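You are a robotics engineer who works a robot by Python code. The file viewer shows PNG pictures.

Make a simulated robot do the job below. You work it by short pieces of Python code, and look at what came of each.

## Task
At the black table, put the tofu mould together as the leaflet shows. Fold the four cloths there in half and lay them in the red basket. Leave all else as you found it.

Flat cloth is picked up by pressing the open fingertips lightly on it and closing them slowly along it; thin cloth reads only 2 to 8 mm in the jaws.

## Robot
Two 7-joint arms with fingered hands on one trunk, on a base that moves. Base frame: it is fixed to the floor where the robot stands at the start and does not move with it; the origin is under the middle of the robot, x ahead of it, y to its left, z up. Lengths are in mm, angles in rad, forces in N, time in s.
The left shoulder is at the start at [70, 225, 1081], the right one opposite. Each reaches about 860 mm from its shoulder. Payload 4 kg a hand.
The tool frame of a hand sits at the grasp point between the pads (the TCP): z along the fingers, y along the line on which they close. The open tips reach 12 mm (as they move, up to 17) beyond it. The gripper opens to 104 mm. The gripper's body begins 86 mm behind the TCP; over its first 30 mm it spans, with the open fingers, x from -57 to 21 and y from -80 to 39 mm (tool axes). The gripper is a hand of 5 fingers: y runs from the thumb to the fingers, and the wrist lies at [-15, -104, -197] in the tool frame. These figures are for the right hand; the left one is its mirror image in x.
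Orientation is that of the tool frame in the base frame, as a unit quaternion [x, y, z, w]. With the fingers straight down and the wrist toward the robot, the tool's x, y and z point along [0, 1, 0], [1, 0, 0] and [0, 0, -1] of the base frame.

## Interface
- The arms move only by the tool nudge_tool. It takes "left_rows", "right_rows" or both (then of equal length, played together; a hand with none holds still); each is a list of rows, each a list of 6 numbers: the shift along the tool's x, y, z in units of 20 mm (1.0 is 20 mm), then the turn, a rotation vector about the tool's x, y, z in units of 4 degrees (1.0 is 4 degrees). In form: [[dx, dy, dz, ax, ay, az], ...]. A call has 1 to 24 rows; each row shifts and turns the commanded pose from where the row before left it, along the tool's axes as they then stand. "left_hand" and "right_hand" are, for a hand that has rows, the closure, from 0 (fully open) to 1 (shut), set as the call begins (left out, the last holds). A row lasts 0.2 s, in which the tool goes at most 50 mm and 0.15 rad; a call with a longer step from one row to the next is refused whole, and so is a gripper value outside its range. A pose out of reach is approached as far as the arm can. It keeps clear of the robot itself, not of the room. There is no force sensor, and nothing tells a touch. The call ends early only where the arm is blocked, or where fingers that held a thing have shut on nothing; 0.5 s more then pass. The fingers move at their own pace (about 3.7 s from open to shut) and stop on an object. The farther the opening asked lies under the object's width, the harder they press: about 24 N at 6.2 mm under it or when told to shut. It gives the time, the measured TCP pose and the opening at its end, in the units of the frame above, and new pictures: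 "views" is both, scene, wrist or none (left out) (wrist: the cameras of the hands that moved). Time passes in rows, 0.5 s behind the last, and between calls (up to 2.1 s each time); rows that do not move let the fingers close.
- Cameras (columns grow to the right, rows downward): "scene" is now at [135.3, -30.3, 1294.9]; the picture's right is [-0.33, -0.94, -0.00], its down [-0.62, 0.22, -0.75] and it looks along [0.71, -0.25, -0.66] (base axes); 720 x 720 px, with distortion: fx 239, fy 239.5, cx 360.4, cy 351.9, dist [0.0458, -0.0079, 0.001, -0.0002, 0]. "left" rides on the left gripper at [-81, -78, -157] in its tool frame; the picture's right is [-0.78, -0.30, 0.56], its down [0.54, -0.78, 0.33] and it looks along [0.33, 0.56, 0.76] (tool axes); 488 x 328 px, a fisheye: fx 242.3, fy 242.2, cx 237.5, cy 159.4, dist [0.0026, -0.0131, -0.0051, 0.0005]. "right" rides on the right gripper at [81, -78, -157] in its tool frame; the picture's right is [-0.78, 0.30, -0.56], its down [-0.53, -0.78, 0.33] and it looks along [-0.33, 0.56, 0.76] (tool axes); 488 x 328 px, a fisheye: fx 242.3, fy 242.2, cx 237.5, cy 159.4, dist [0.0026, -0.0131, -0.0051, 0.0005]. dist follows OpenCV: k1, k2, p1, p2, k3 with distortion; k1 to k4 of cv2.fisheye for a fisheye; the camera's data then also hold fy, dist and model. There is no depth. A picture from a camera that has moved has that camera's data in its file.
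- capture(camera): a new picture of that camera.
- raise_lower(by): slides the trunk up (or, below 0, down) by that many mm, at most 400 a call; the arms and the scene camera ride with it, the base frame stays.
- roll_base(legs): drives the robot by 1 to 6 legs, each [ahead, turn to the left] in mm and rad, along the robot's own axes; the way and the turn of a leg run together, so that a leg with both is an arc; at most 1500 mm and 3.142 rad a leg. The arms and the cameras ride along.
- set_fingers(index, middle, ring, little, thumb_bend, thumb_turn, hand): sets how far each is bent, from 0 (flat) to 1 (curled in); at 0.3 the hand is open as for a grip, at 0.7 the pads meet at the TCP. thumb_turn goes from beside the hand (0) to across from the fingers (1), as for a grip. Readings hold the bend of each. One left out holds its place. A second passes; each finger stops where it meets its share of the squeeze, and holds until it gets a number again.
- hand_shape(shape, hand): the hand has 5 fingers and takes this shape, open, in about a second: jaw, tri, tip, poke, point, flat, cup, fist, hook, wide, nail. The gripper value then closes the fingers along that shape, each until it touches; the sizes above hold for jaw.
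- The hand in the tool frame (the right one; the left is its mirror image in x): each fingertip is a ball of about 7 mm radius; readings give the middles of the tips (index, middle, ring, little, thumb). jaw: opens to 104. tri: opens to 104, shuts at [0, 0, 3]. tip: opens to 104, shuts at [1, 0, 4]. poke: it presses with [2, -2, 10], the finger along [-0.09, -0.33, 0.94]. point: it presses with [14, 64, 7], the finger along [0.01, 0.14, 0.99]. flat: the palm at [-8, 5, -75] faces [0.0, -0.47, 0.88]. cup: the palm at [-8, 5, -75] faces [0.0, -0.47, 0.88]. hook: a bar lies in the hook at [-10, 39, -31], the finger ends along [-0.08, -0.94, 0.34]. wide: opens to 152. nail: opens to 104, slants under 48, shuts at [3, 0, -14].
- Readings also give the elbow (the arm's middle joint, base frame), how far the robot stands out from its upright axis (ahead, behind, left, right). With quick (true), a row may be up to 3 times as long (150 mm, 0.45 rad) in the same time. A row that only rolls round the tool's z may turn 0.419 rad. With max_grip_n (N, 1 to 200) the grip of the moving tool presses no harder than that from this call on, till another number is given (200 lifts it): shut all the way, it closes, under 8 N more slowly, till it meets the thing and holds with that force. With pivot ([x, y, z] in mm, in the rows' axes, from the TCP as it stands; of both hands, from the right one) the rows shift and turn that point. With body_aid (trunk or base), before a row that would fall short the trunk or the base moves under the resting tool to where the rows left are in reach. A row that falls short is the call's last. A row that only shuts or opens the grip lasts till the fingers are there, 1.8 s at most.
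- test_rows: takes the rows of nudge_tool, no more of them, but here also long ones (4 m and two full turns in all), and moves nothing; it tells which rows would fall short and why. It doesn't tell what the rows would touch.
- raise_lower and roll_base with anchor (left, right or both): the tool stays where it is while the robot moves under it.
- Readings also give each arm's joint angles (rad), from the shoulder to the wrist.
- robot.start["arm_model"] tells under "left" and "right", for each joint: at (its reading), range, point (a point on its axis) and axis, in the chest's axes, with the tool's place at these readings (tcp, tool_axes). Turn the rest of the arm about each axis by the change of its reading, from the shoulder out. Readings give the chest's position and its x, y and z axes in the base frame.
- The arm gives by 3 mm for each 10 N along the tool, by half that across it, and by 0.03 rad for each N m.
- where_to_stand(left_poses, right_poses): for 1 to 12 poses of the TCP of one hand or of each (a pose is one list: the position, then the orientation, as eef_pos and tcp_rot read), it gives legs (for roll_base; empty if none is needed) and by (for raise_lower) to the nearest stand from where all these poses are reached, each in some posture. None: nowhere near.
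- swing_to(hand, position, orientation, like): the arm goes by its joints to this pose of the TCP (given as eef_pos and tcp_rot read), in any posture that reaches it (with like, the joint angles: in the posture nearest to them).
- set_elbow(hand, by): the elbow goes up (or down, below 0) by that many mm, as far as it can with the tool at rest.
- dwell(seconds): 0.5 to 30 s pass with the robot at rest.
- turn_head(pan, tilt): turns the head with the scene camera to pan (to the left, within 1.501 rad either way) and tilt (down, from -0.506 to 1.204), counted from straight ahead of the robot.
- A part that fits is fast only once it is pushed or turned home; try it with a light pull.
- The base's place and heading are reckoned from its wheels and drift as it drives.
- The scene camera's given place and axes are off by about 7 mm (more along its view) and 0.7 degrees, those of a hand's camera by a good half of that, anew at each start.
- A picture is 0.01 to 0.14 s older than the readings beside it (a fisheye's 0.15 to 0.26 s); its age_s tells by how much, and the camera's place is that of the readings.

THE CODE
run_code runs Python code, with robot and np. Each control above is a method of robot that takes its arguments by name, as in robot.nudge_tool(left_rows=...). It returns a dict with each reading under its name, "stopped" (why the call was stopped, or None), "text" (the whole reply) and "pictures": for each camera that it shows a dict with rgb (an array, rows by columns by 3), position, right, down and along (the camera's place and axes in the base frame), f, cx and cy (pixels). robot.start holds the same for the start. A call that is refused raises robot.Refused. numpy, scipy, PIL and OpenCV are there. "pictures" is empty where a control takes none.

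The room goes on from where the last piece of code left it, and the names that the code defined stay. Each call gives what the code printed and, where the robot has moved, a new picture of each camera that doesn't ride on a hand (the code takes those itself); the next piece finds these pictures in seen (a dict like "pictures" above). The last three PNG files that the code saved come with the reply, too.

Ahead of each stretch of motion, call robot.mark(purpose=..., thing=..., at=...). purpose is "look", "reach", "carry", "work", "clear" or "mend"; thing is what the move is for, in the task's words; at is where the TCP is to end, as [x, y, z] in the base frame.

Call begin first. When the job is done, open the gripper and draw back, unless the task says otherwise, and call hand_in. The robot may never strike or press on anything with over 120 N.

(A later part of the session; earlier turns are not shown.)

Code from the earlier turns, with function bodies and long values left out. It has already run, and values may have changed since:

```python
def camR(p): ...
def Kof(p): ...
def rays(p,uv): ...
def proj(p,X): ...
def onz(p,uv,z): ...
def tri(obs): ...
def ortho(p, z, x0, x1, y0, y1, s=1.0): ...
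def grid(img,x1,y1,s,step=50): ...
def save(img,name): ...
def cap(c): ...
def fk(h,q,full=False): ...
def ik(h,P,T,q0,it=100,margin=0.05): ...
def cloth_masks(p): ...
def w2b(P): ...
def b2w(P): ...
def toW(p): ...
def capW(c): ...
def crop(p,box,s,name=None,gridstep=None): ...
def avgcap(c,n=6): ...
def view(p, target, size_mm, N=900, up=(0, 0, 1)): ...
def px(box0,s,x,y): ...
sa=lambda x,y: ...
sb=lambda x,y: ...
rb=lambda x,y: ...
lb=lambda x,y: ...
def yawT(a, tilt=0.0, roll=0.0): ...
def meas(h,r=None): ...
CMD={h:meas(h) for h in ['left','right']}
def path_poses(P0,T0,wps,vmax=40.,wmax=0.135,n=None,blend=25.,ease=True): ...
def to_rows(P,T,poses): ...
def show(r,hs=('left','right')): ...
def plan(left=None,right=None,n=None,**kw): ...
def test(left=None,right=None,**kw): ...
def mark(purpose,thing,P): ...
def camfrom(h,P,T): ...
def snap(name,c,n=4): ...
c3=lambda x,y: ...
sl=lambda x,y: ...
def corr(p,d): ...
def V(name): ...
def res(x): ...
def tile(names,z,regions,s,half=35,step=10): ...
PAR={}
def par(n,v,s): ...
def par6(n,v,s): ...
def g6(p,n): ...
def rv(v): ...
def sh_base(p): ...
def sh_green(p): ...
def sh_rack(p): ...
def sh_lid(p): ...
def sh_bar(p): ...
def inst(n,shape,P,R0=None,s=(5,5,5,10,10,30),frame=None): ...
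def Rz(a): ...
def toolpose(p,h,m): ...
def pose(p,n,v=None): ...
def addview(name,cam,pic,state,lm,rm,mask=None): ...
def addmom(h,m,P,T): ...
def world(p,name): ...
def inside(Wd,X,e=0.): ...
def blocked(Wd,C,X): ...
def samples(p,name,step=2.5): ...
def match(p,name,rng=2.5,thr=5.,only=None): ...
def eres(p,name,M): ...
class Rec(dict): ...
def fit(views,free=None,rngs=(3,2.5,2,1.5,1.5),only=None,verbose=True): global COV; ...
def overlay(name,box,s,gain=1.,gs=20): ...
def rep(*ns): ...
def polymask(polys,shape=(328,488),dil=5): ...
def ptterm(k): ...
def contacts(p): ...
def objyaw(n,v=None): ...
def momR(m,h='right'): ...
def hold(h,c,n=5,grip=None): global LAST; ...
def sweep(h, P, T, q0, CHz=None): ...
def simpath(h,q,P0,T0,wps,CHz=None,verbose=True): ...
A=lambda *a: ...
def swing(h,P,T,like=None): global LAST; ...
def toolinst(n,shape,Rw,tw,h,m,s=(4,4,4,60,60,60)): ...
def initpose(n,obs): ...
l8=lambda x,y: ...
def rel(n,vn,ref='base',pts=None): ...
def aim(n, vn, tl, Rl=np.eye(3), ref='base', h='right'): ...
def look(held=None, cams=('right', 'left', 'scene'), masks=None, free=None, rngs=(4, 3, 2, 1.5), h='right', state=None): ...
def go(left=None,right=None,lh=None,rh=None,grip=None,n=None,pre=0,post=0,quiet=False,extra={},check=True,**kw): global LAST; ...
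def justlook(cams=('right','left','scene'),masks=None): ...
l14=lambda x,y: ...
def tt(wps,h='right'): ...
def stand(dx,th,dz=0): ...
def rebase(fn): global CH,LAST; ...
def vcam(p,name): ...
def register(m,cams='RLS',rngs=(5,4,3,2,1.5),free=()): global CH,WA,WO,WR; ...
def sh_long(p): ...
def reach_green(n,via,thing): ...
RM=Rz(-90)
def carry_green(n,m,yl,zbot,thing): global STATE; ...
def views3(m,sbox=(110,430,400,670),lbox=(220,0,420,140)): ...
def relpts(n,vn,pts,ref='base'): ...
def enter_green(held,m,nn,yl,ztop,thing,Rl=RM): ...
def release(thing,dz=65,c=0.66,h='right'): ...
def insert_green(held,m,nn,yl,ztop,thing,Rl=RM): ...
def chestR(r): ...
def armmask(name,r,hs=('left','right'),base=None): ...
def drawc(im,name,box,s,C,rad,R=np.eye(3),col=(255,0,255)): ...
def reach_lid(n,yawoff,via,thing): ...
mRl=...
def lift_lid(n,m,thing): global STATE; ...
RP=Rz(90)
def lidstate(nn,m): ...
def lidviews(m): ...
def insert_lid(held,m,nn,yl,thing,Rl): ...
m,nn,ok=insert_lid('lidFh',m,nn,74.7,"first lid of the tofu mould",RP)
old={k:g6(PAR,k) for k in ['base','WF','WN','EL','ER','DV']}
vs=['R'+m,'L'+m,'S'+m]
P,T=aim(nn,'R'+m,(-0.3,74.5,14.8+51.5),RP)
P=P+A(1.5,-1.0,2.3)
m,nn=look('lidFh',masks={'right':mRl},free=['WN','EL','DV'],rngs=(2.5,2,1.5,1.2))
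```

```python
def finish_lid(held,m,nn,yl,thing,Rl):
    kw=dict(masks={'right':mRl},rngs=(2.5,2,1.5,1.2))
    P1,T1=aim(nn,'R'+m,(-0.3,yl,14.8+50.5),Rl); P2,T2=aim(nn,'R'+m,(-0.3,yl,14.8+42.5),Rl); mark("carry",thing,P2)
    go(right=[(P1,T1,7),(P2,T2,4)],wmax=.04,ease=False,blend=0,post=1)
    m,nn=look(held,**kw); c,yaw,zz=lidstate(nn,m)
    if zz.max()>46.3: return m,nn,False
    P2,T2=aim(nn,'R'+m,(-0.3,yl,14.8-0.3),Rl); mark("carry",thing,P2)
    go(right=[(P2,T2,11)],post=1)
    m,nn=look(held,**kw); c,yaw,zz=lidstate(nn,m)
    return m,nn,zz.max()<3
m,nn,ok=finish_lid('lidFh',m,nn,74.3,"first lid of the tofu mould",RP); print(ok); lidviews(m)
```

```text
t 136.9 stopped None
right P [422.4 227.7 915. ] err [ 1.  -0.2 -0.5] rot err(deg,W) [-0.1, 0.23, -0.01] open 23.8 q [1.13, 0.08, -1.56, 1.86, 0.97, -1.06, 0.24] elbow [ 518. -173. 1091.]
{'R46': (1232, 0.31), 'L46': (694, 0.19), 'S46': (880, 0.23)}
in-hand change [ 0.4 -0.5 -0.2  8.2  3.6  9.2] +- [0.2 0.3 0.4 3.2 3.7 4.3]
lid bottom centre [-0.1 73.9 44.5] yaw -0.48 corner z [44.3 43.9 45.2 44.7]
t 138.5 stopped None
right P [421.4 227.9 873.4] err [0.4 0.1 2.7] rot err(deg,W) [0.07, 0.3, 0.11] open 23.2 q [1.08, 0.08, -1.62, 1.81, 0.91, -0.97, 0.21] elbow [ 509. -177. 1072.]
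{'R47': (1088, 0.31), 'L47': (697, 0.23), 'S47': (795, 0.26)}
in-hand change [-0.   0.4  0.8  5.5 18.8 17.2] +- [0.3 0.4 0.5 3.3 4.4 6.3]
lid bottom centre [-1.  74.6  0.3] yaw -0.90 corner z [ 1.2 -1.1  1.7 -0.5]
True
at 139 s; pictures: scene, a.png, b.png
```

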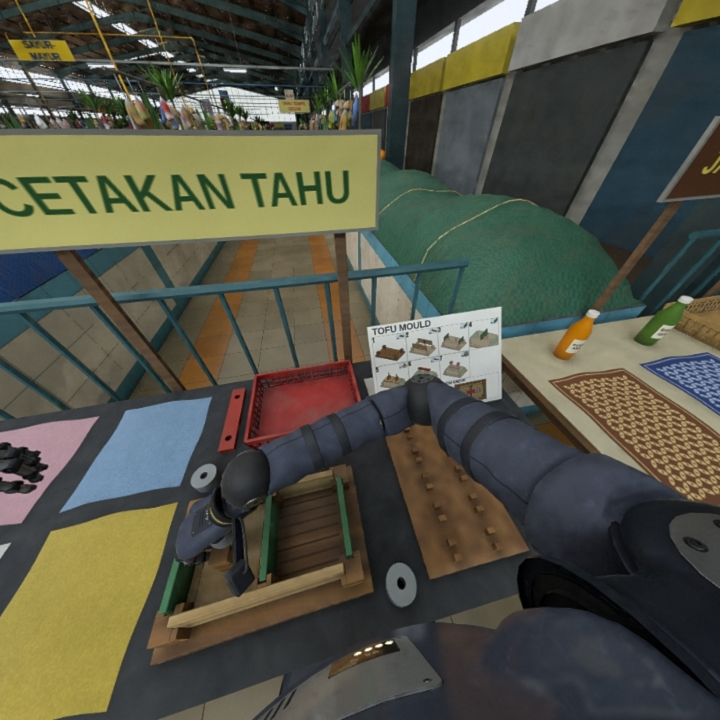

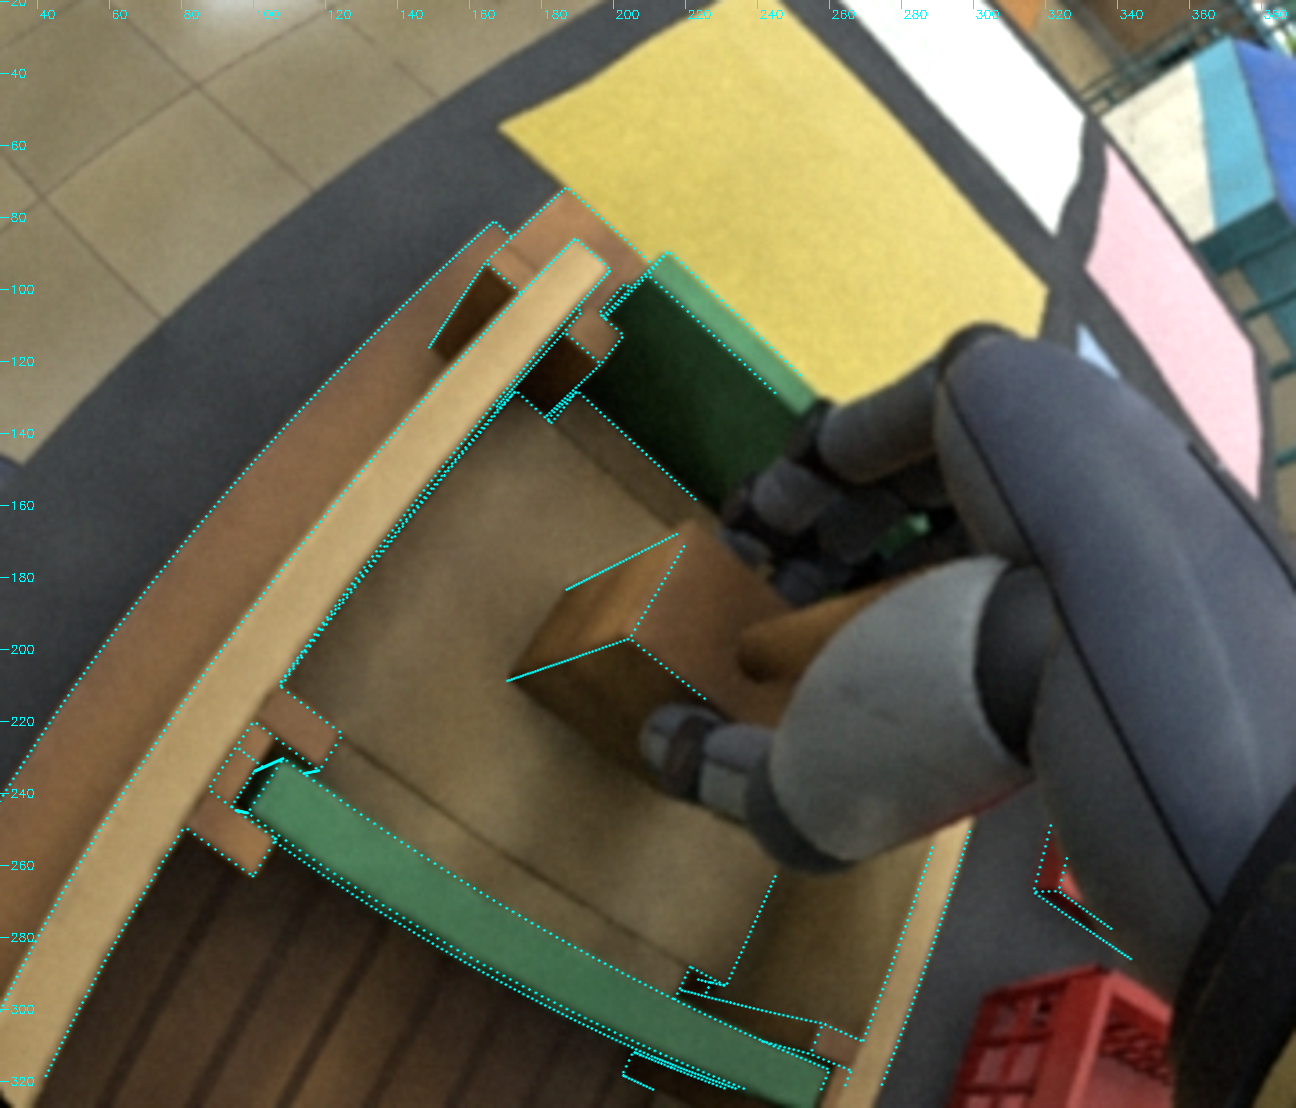

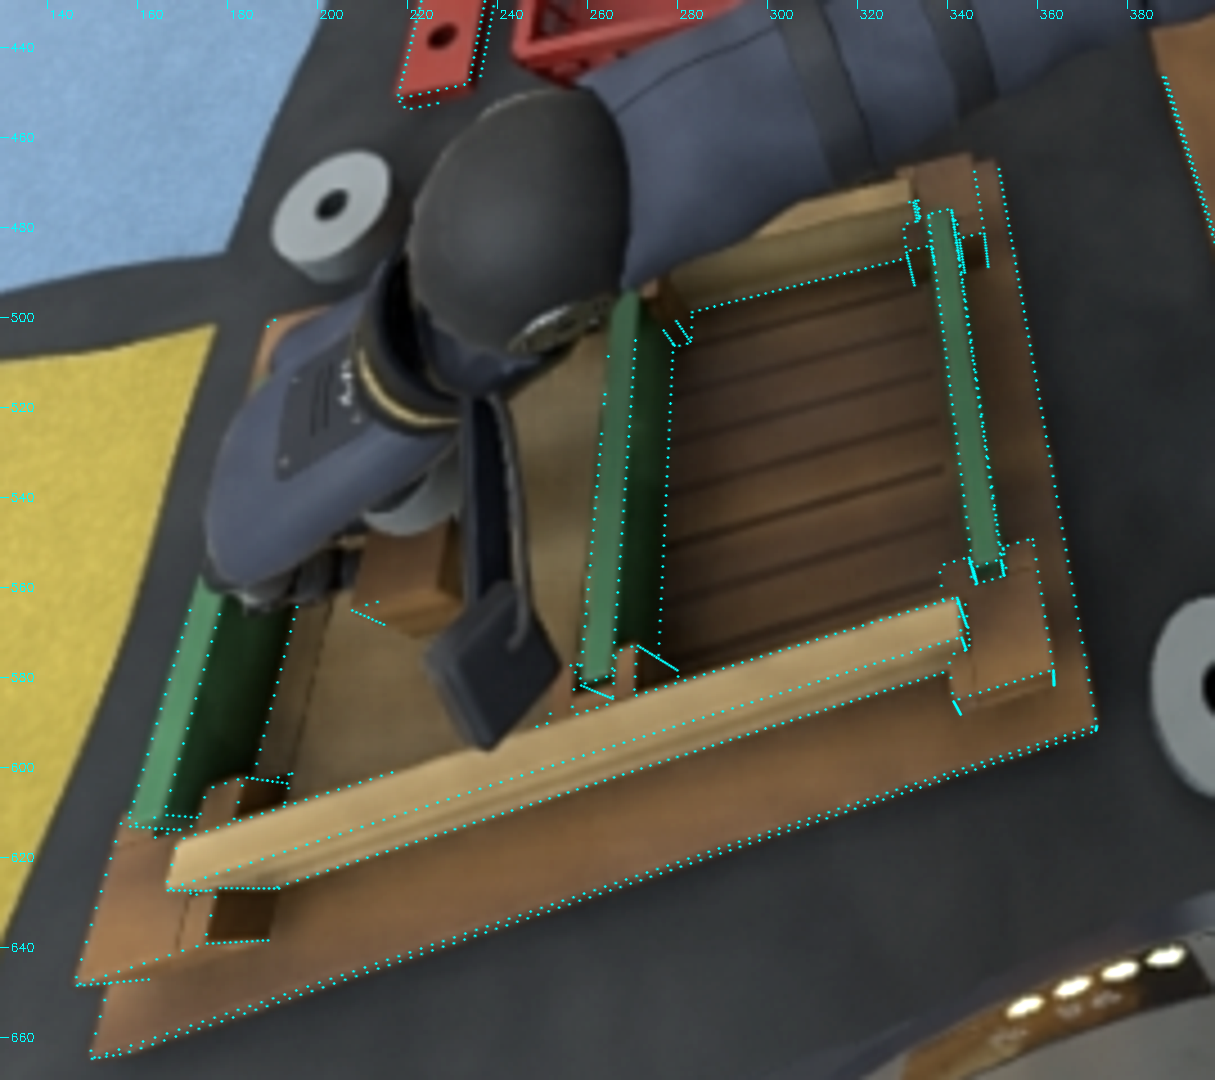

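```python
inst('DL','lid',(-0.7,74.6,14.8),RP,(1.5,1.5,1,4,4,20),'base')
STATE=['base','WF','WN','EL','ER','DV','DL','rack','lidN','bar']
P0,T0=CMD['right']; mark("clear","first lid of the tofu mould",P0+[0,0,100])
go(right=[(P0+[0,0,20],T0,15),(P0+[0,0,100],T0)],rh=0.45,pre=3)
R_,t_=pose(PAR,'lidN')
m=reach_lid('lidN',187,[(A(t_[0],t_[1]+25,970),yawT(184))],"second lid of the tofu mould")
fit(['L'+m,'S'+m],free=['DL','DV','WN','WF','EL','ER'],rngs=(2,1.5)); rep('DL','DV','WN','WF','EL','ER')
save(overlay('S'+m,(130,430,400,670),4.5,1.2),'b.png')
```

```text
t 141.6 stopped None
right P [421.7 227.8 970.3] err [ 0.7 -0.  -0.4] rot err(deg,W) [-0.04, 0.31, -0.03] open 56.8 q [1.23, 0.06, -1.48, 1.92, 1.07, -1.14, 0.27] elbow [ 530. -169. 1119.]
t 147.4 stopped None
right P [ 365.4 -490.4  850.9] err [ 0.1 -0.1  1. ] rot err(deg,W) [0.1, 0.24, -0.07] open 56.8 q [0.94, 1.71, -1.64, 1.91, 1.56, -1.53, -2.94] elbow [ 239. -534. 1244.]
[[6.6, 34.6, 4.2], [-10.5, 36.0, 3.9], [-26.2, 36.1, 0.1], [-41.1, 39.4, -12.4], [0.4, -37.1, 2.5]]
{'R48': (323, 0.38), 'L48': (815, 0.23), 'S48': (1264, 0.22)}
lid in tool [-3.7  1.2 55.9] n [ 0.9  0.3 -0.1  0.7 -0.7  0.2]
{'L48': (810, 0.22), 'S48': (1259, 0.19)}

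 DL [ -0.7  74.3  15.2  -1.5   0.3 -21.9] +- [0.2 0.2 0.4 2.9 3.2 5.4] 
 DV [-0.2 -0.8 69.6 -1.   0.5 -2.5] +- [ 0.5  0.4  1.  10.3 13.7  7. ] 
 WN [-80.6  -0.   69.7   0.1   2.    1.8] +- [0.2 0.4 0.6 2.8 4.8 2.1] 
 WF [79.7 -0.6 69.8 -0.3 -2.8 -0.9] +- [0.3 0.4 0.6 2.7 7.2 2.7] 
 EL [ -0.1 149.9  69.8  -4.4  -0.4  -1.3] +- [0.5 0.2 0.3 8.6 6.4 5.1] 
 ER [  -0.7 -149.9   70.     0.5    0.5    1.9] +- [0.6 0.5 0.8 9.4 9.5 8. ]
at 147 s; pictures: scene, a.png, b.png
```

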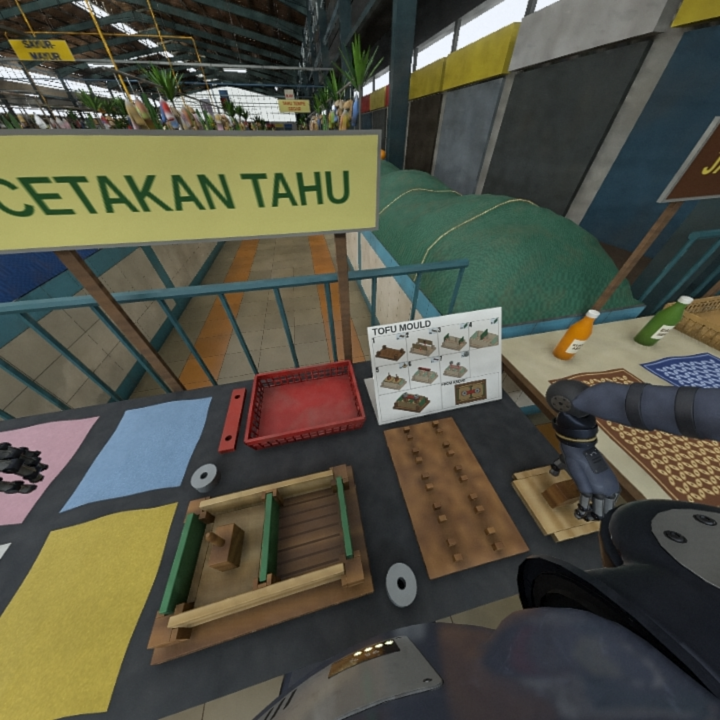

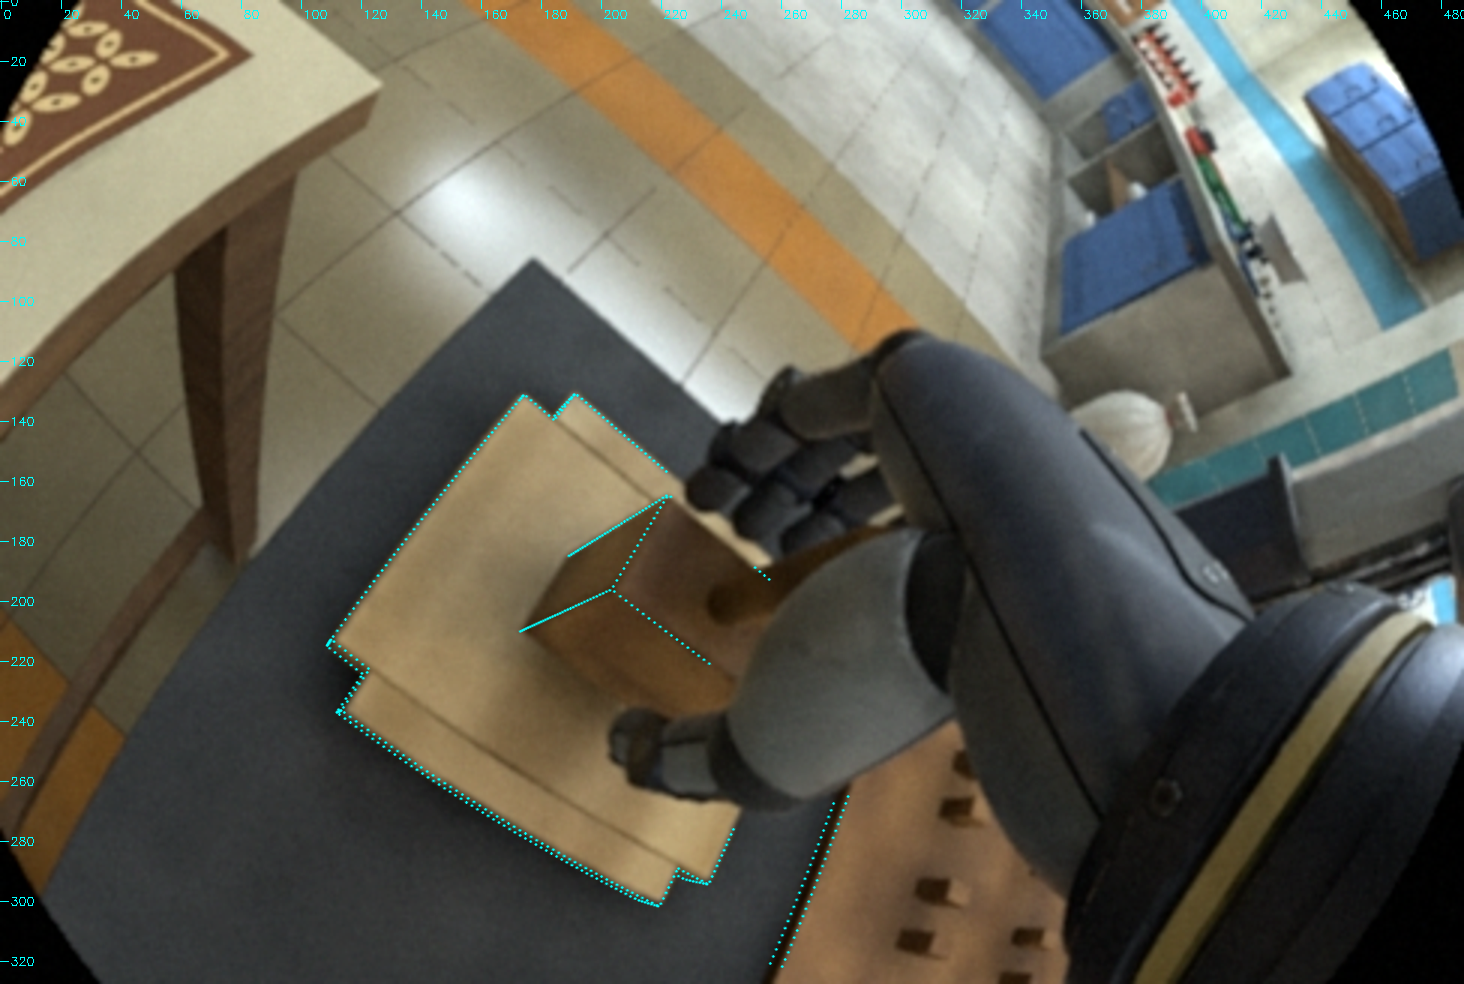

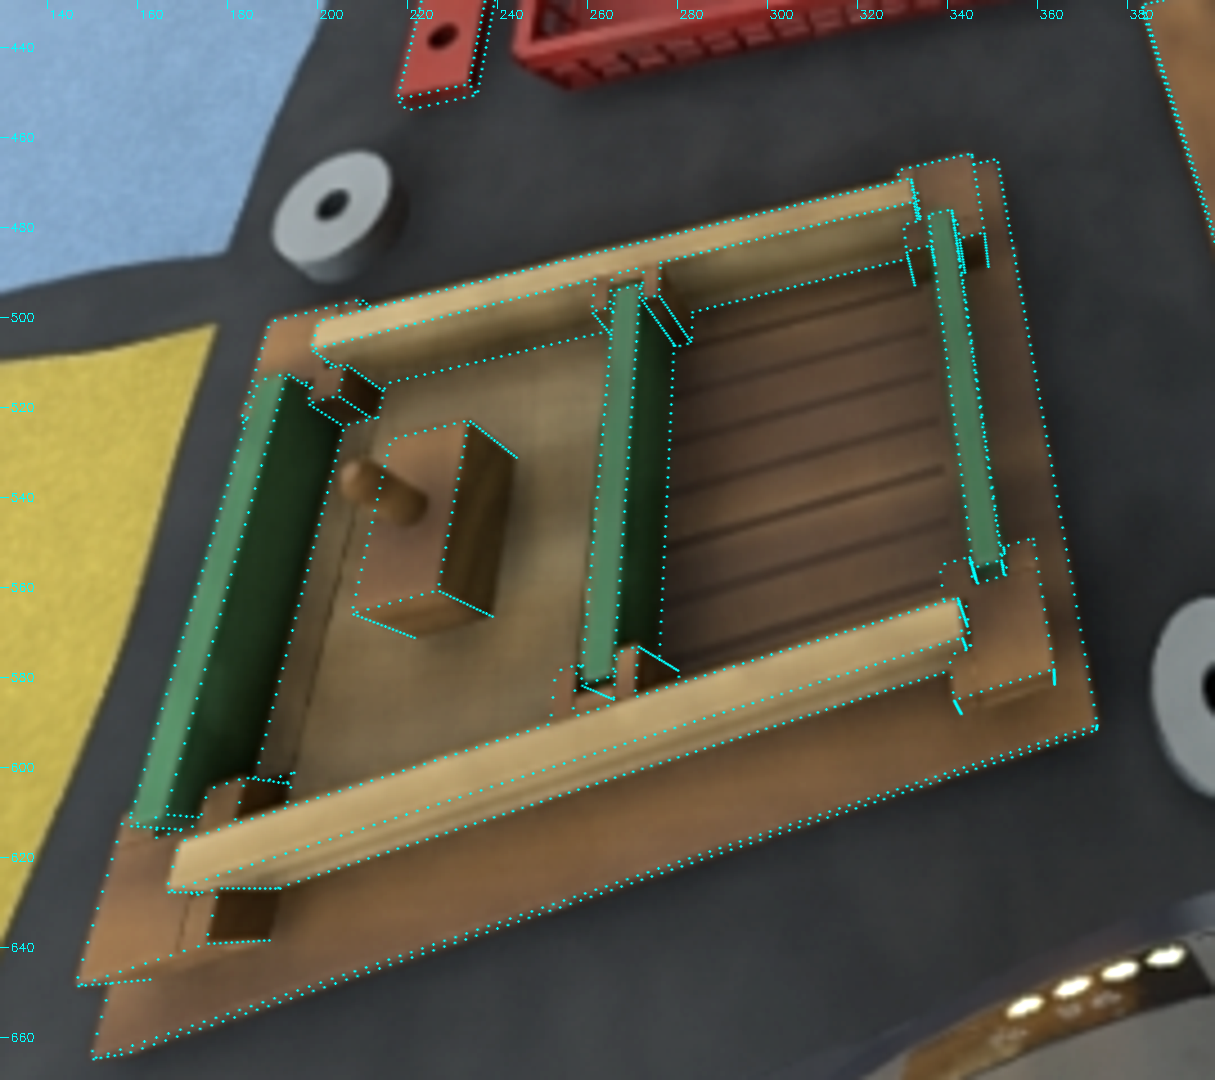

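```python
toolinst('lidNh','lid',*pose(PAR,'lidN'),'right',m)
Rb,tb=pose(PAR,'base'); yb=objyaw('base'); P0,T0=CMD['right']
Th=yawT(yb+97); hov=tb+Rb@A(-0.3,-75.3,70+14.8+9+56)+Th[:,0]*3.5
wps=[(P0+[0,0,20],None,12),(A(P0[0]+5,P0[1]+10,955),yawT(183)),(A(hov[0],hov[1]-40,966),Th),(hov,Th,20)]
tt(wps)
hold('right',1.0,6)
mark("carry","second lid of the tofu mould",hov)
r=go(right=wps,post=1); print(r['right_fingertips'])
STATE=['lidNh' if s=='lidN' else s for s in STATE]
m,nn=look('lidNh',masks={'right':mRl},rngs=(5,4,3,2,1.5,1.2)); lidstate(nn,m); lidviews(m)
```

```text
20 every row is in reach
t 150.2 stopped None
right P [ 365.3 -490.5  851.2] err [-0.1 -0.1  1.3] rot err(deg,W) [-0.06, 0.25, 0.09] open 23.8 q [0.94, 1.71, -1.64, 1.91, 1.56, -1.53, -2.94] elbow [ 239. -534. 1244.]
[[6.3, 20.5, 4.2], [-10.2, 19.4, 3.9], [-26.5, 17.6, 1.2], [-42.3, 16.4, -12.2], [-0.8, -21.5, 3.0]] [0.6, 0.61, 0.62, 0.65, 0.58, 1.0]
t 154.9 stopped None
right P [419.   77.4 951.4] err [-0.   0.2 -0.4] rot err(deg,W) [-0.2, 0.36, 0.03] open 23.5 q [1.18, 0.55, -1.5, 2.29, 1.14, -1.04, 0.16] elbow [ 507. -328. 1121.]
[[4.9, 21.3, 3.9], [-10.2, 19.4, 3.9], [-28.2, 16.7, 0.2], [-42.3, 16.4, -12.2], [-0.8, -21.5, 3.0]]
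{'R49': (1237, 0.28), 'L49': (780, 0.2), 'S49': (903, 0.24)}
in-hand change [ 0.2 -2.1  0.  10.5 -2.5 15.1] +- [0.2 0.3 0.4 2.9 3.9 4.4]
lid bottom centre [ -0.8 -77.7  78.4] yaw -1.29 corner z [79.3 79.9 76.9 77.5]
at 155 s; pictures: scene, a.png, b.png
```

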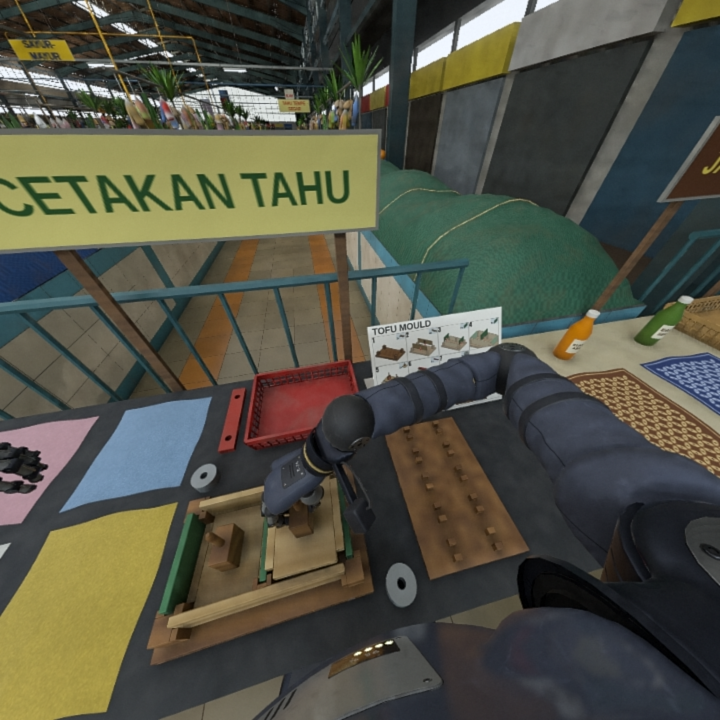

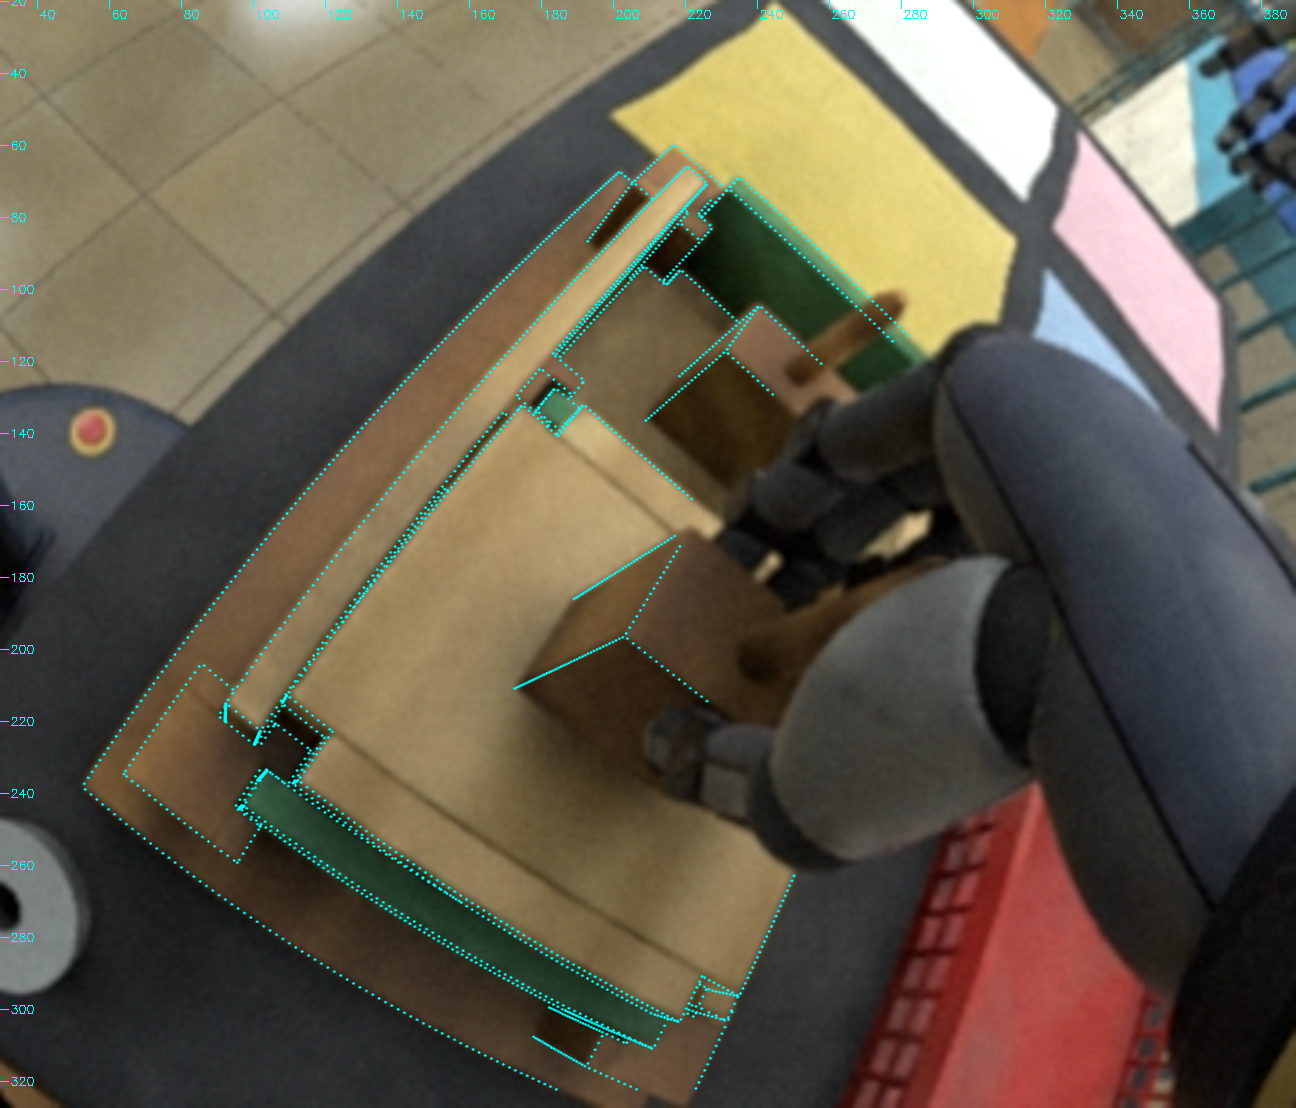

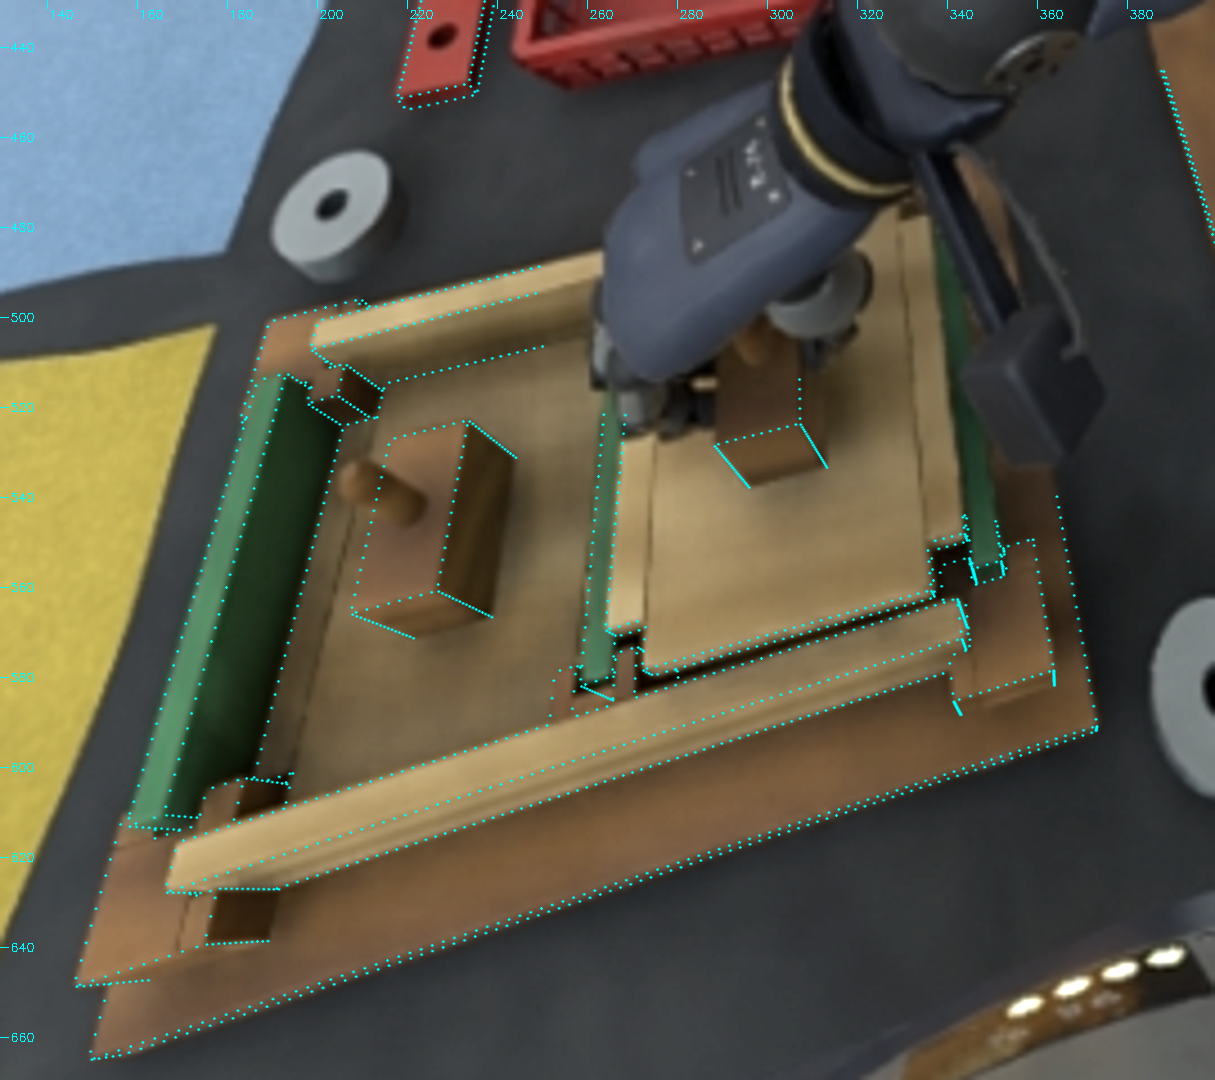

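```python
yl=-75.2
P1,T1=aim(nn,'R'+m,(-0.3,yl,14.8+72.5),RM); P2,T2=aim(nn,'R'+m,(-0.3,yl,14.8+64),RM); mark("carry","second lid of the tofu mould",P2)
go(right=[(P1,T1,3.3),(P2,T2,4.5)],ease=False,blend=0,post=1)
m,nn=look('lidNh',masks={'right':mRl},rngs=(2.5,2,1.5,1.2)); c,yaw,zz=lidstate(nn,m); rep('n_right_'+m)
save(overlay('R'+m,(70,90,270,328),5,1.5),'a.png'); save(overlay('S'+m,(240,470,380,610),7,1.2),'b.png')
```

```text
t 156.0 stopped None
right P [419.2  77.8 936.8] err [-0.  -0.5 -0.6] rot err(deg,W) [-0.12, 0.01, -0.09] open 23.2 q [1.15, 0.56, -1.52, 2.28, 1.1, -1.0, 0.12] elbow [ 501. -332. 1112.]
{'R50': (1297, 0.28), 'L50': (768, 0.25), 'S50': (909, 0.26)}
in-hand change [  0.1  -0.7  -0.7  -3.4  -2.6 -16.6] +- [0.2 0.3 0.4 3.5 4.5 4.1]
lid bottom centre [  0.9 -75.2  66.4] yaw 0.84 corner z [66.4 65.4 67.4 66.4]

 n_right_50 [ 0.6 -0.2  1.7  1.  -0.2  0.1] +- [0.1 0.2 0.2 1.  1.2 0.8]
at 156 s; pictures: scene, a.png, b.png
```

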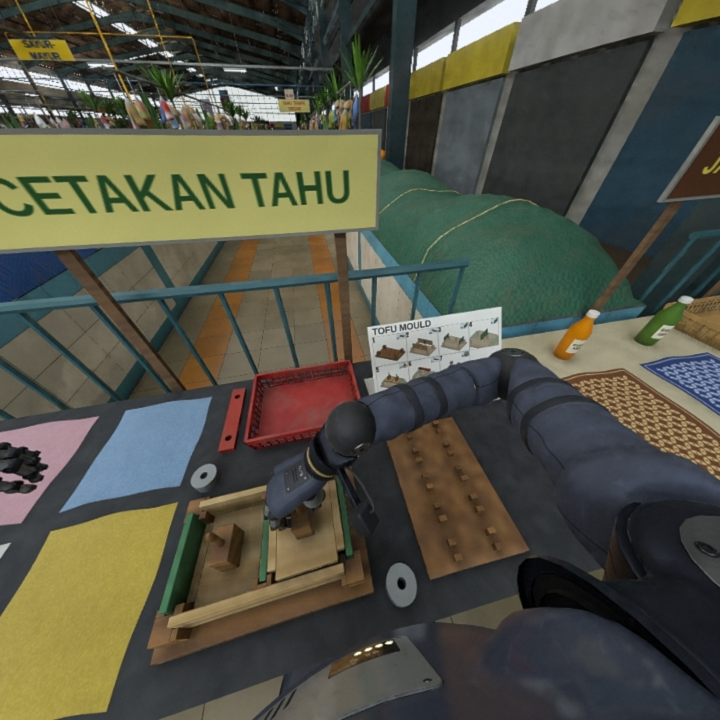

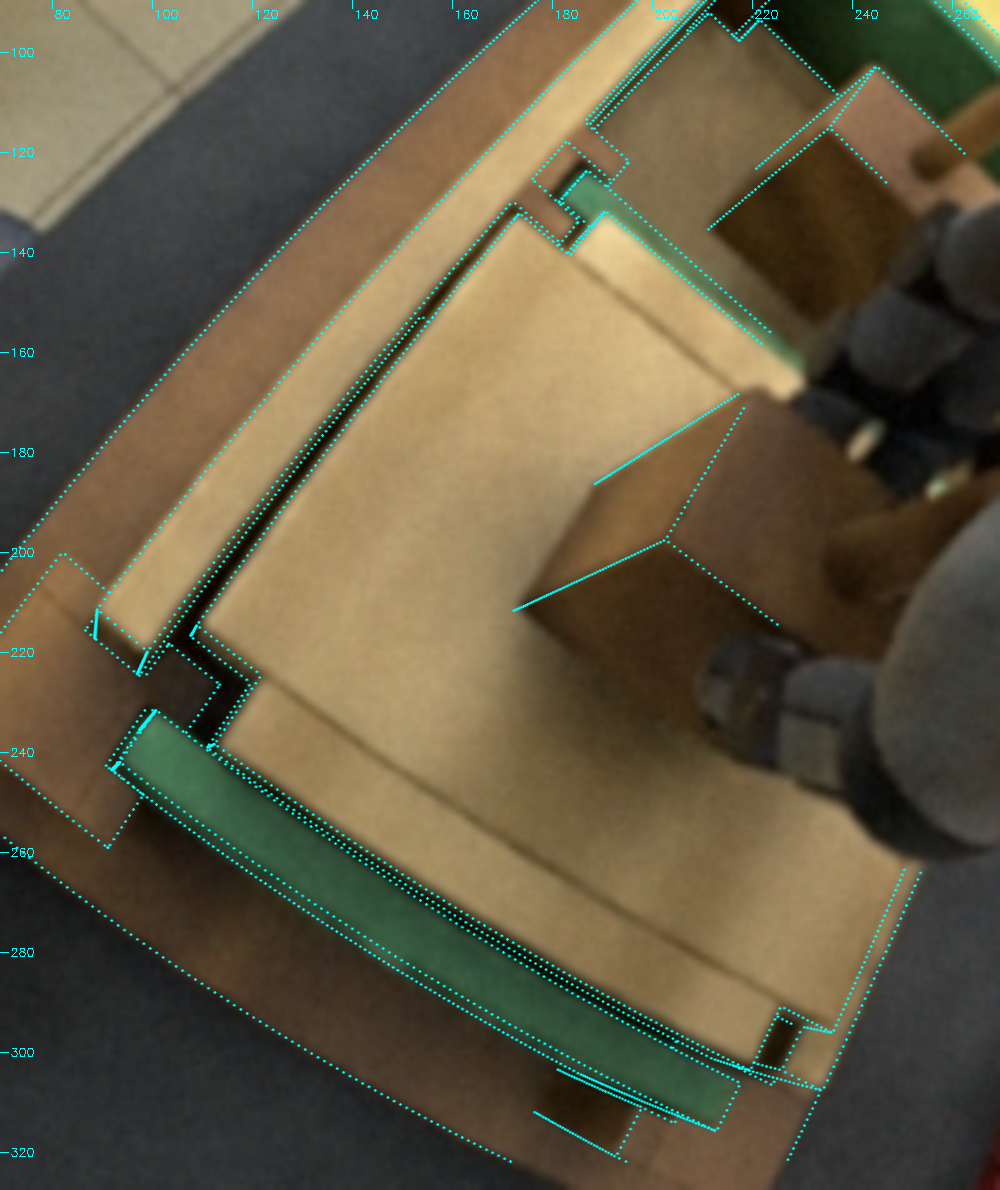

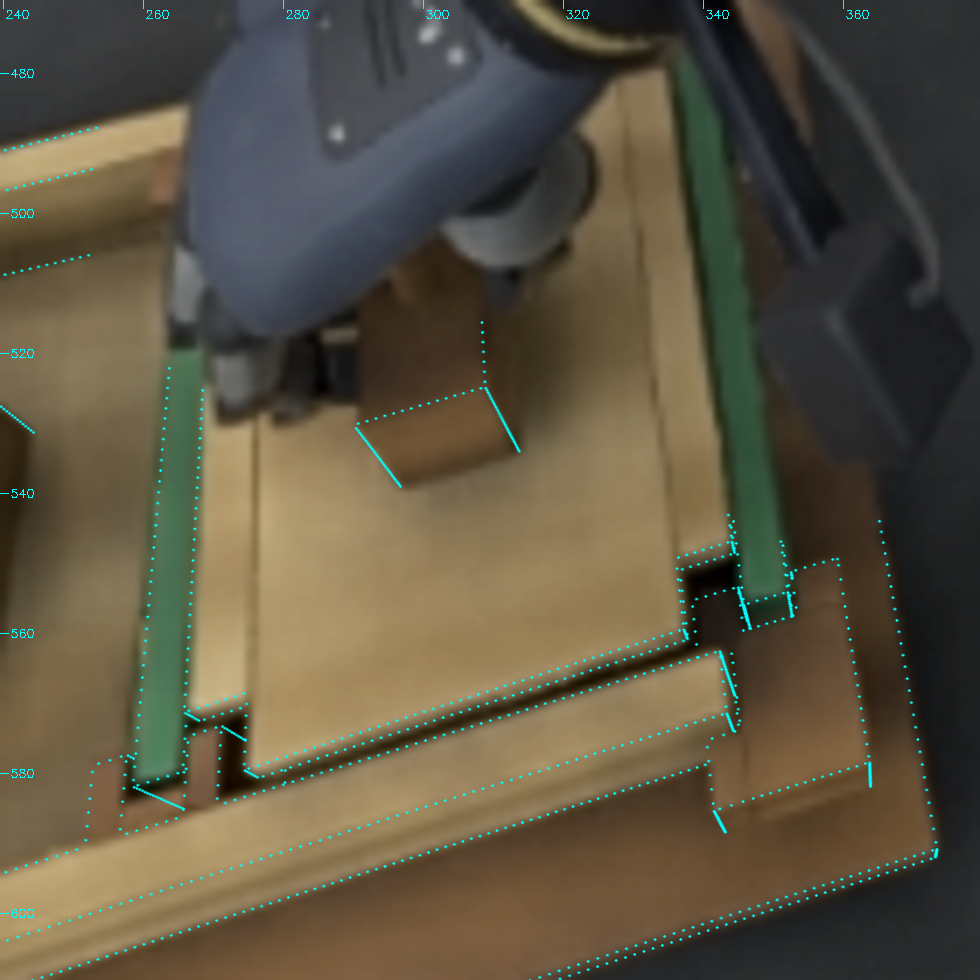

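```python
PAR['n_right_'+m+'.z']=0.
m,nn,ok=finish_lid('lidNh',m,nn,-75.0,"second lid of the tofu mould",RM); print(ok); lidviews(m)
```

```text
t 157.3 stopped None
right P [419.5  79.5 914.7] err [ 0.9  0.4 -0.5] rot err(deg,W) [0.01, 0.22, 0.3] open 23.2 q [1.1, 0.56, -1.55, 2.24, 1.06, -0.98, 0.1] elbow [ 496. -331. 1100.]
{'R51': (1409, 0.3), 'L51': (784, 0.22), 'S51': (885, 0.26)}
in-hand change [-0.5  0.3  0.7  2.1 -2.5  3.1] +- [0.3 0.3 0.5 3.2 4.2 4.6]
lid bottom centre [ -0.  -74.   43.5] yaw 0.23 corner z [43.5 43.6 43.5 43.6]
t 158.6 stopped None
right P [418.4  78.  874. ] err [ 0.1 -0.2  2.6] rot err(deg,W) [-0.01, 0.18, 0.06] open 23.2 q [1.02, 0.56, -1.6, 2.18, 0.97, -0.92, 0.07] elbow [ 484. -334. 1079.]
{'R52': (1489, 0.3), 'L52': (794, 0.21), 'S52': (848, 0.23)}
in-hand change [ 0.4 -0.1 -0.2 -1.3 12.1 -4.9] +- [0.4 0.4 0.6 3.3 5.7 6. ]
lid bottom centre [ -1.6 -76.    2.1] yaw 0.03 corner z [1.5 2.9 1.4 2.7]
True
at 159 s; pictures: scene, a.png, b.png
```

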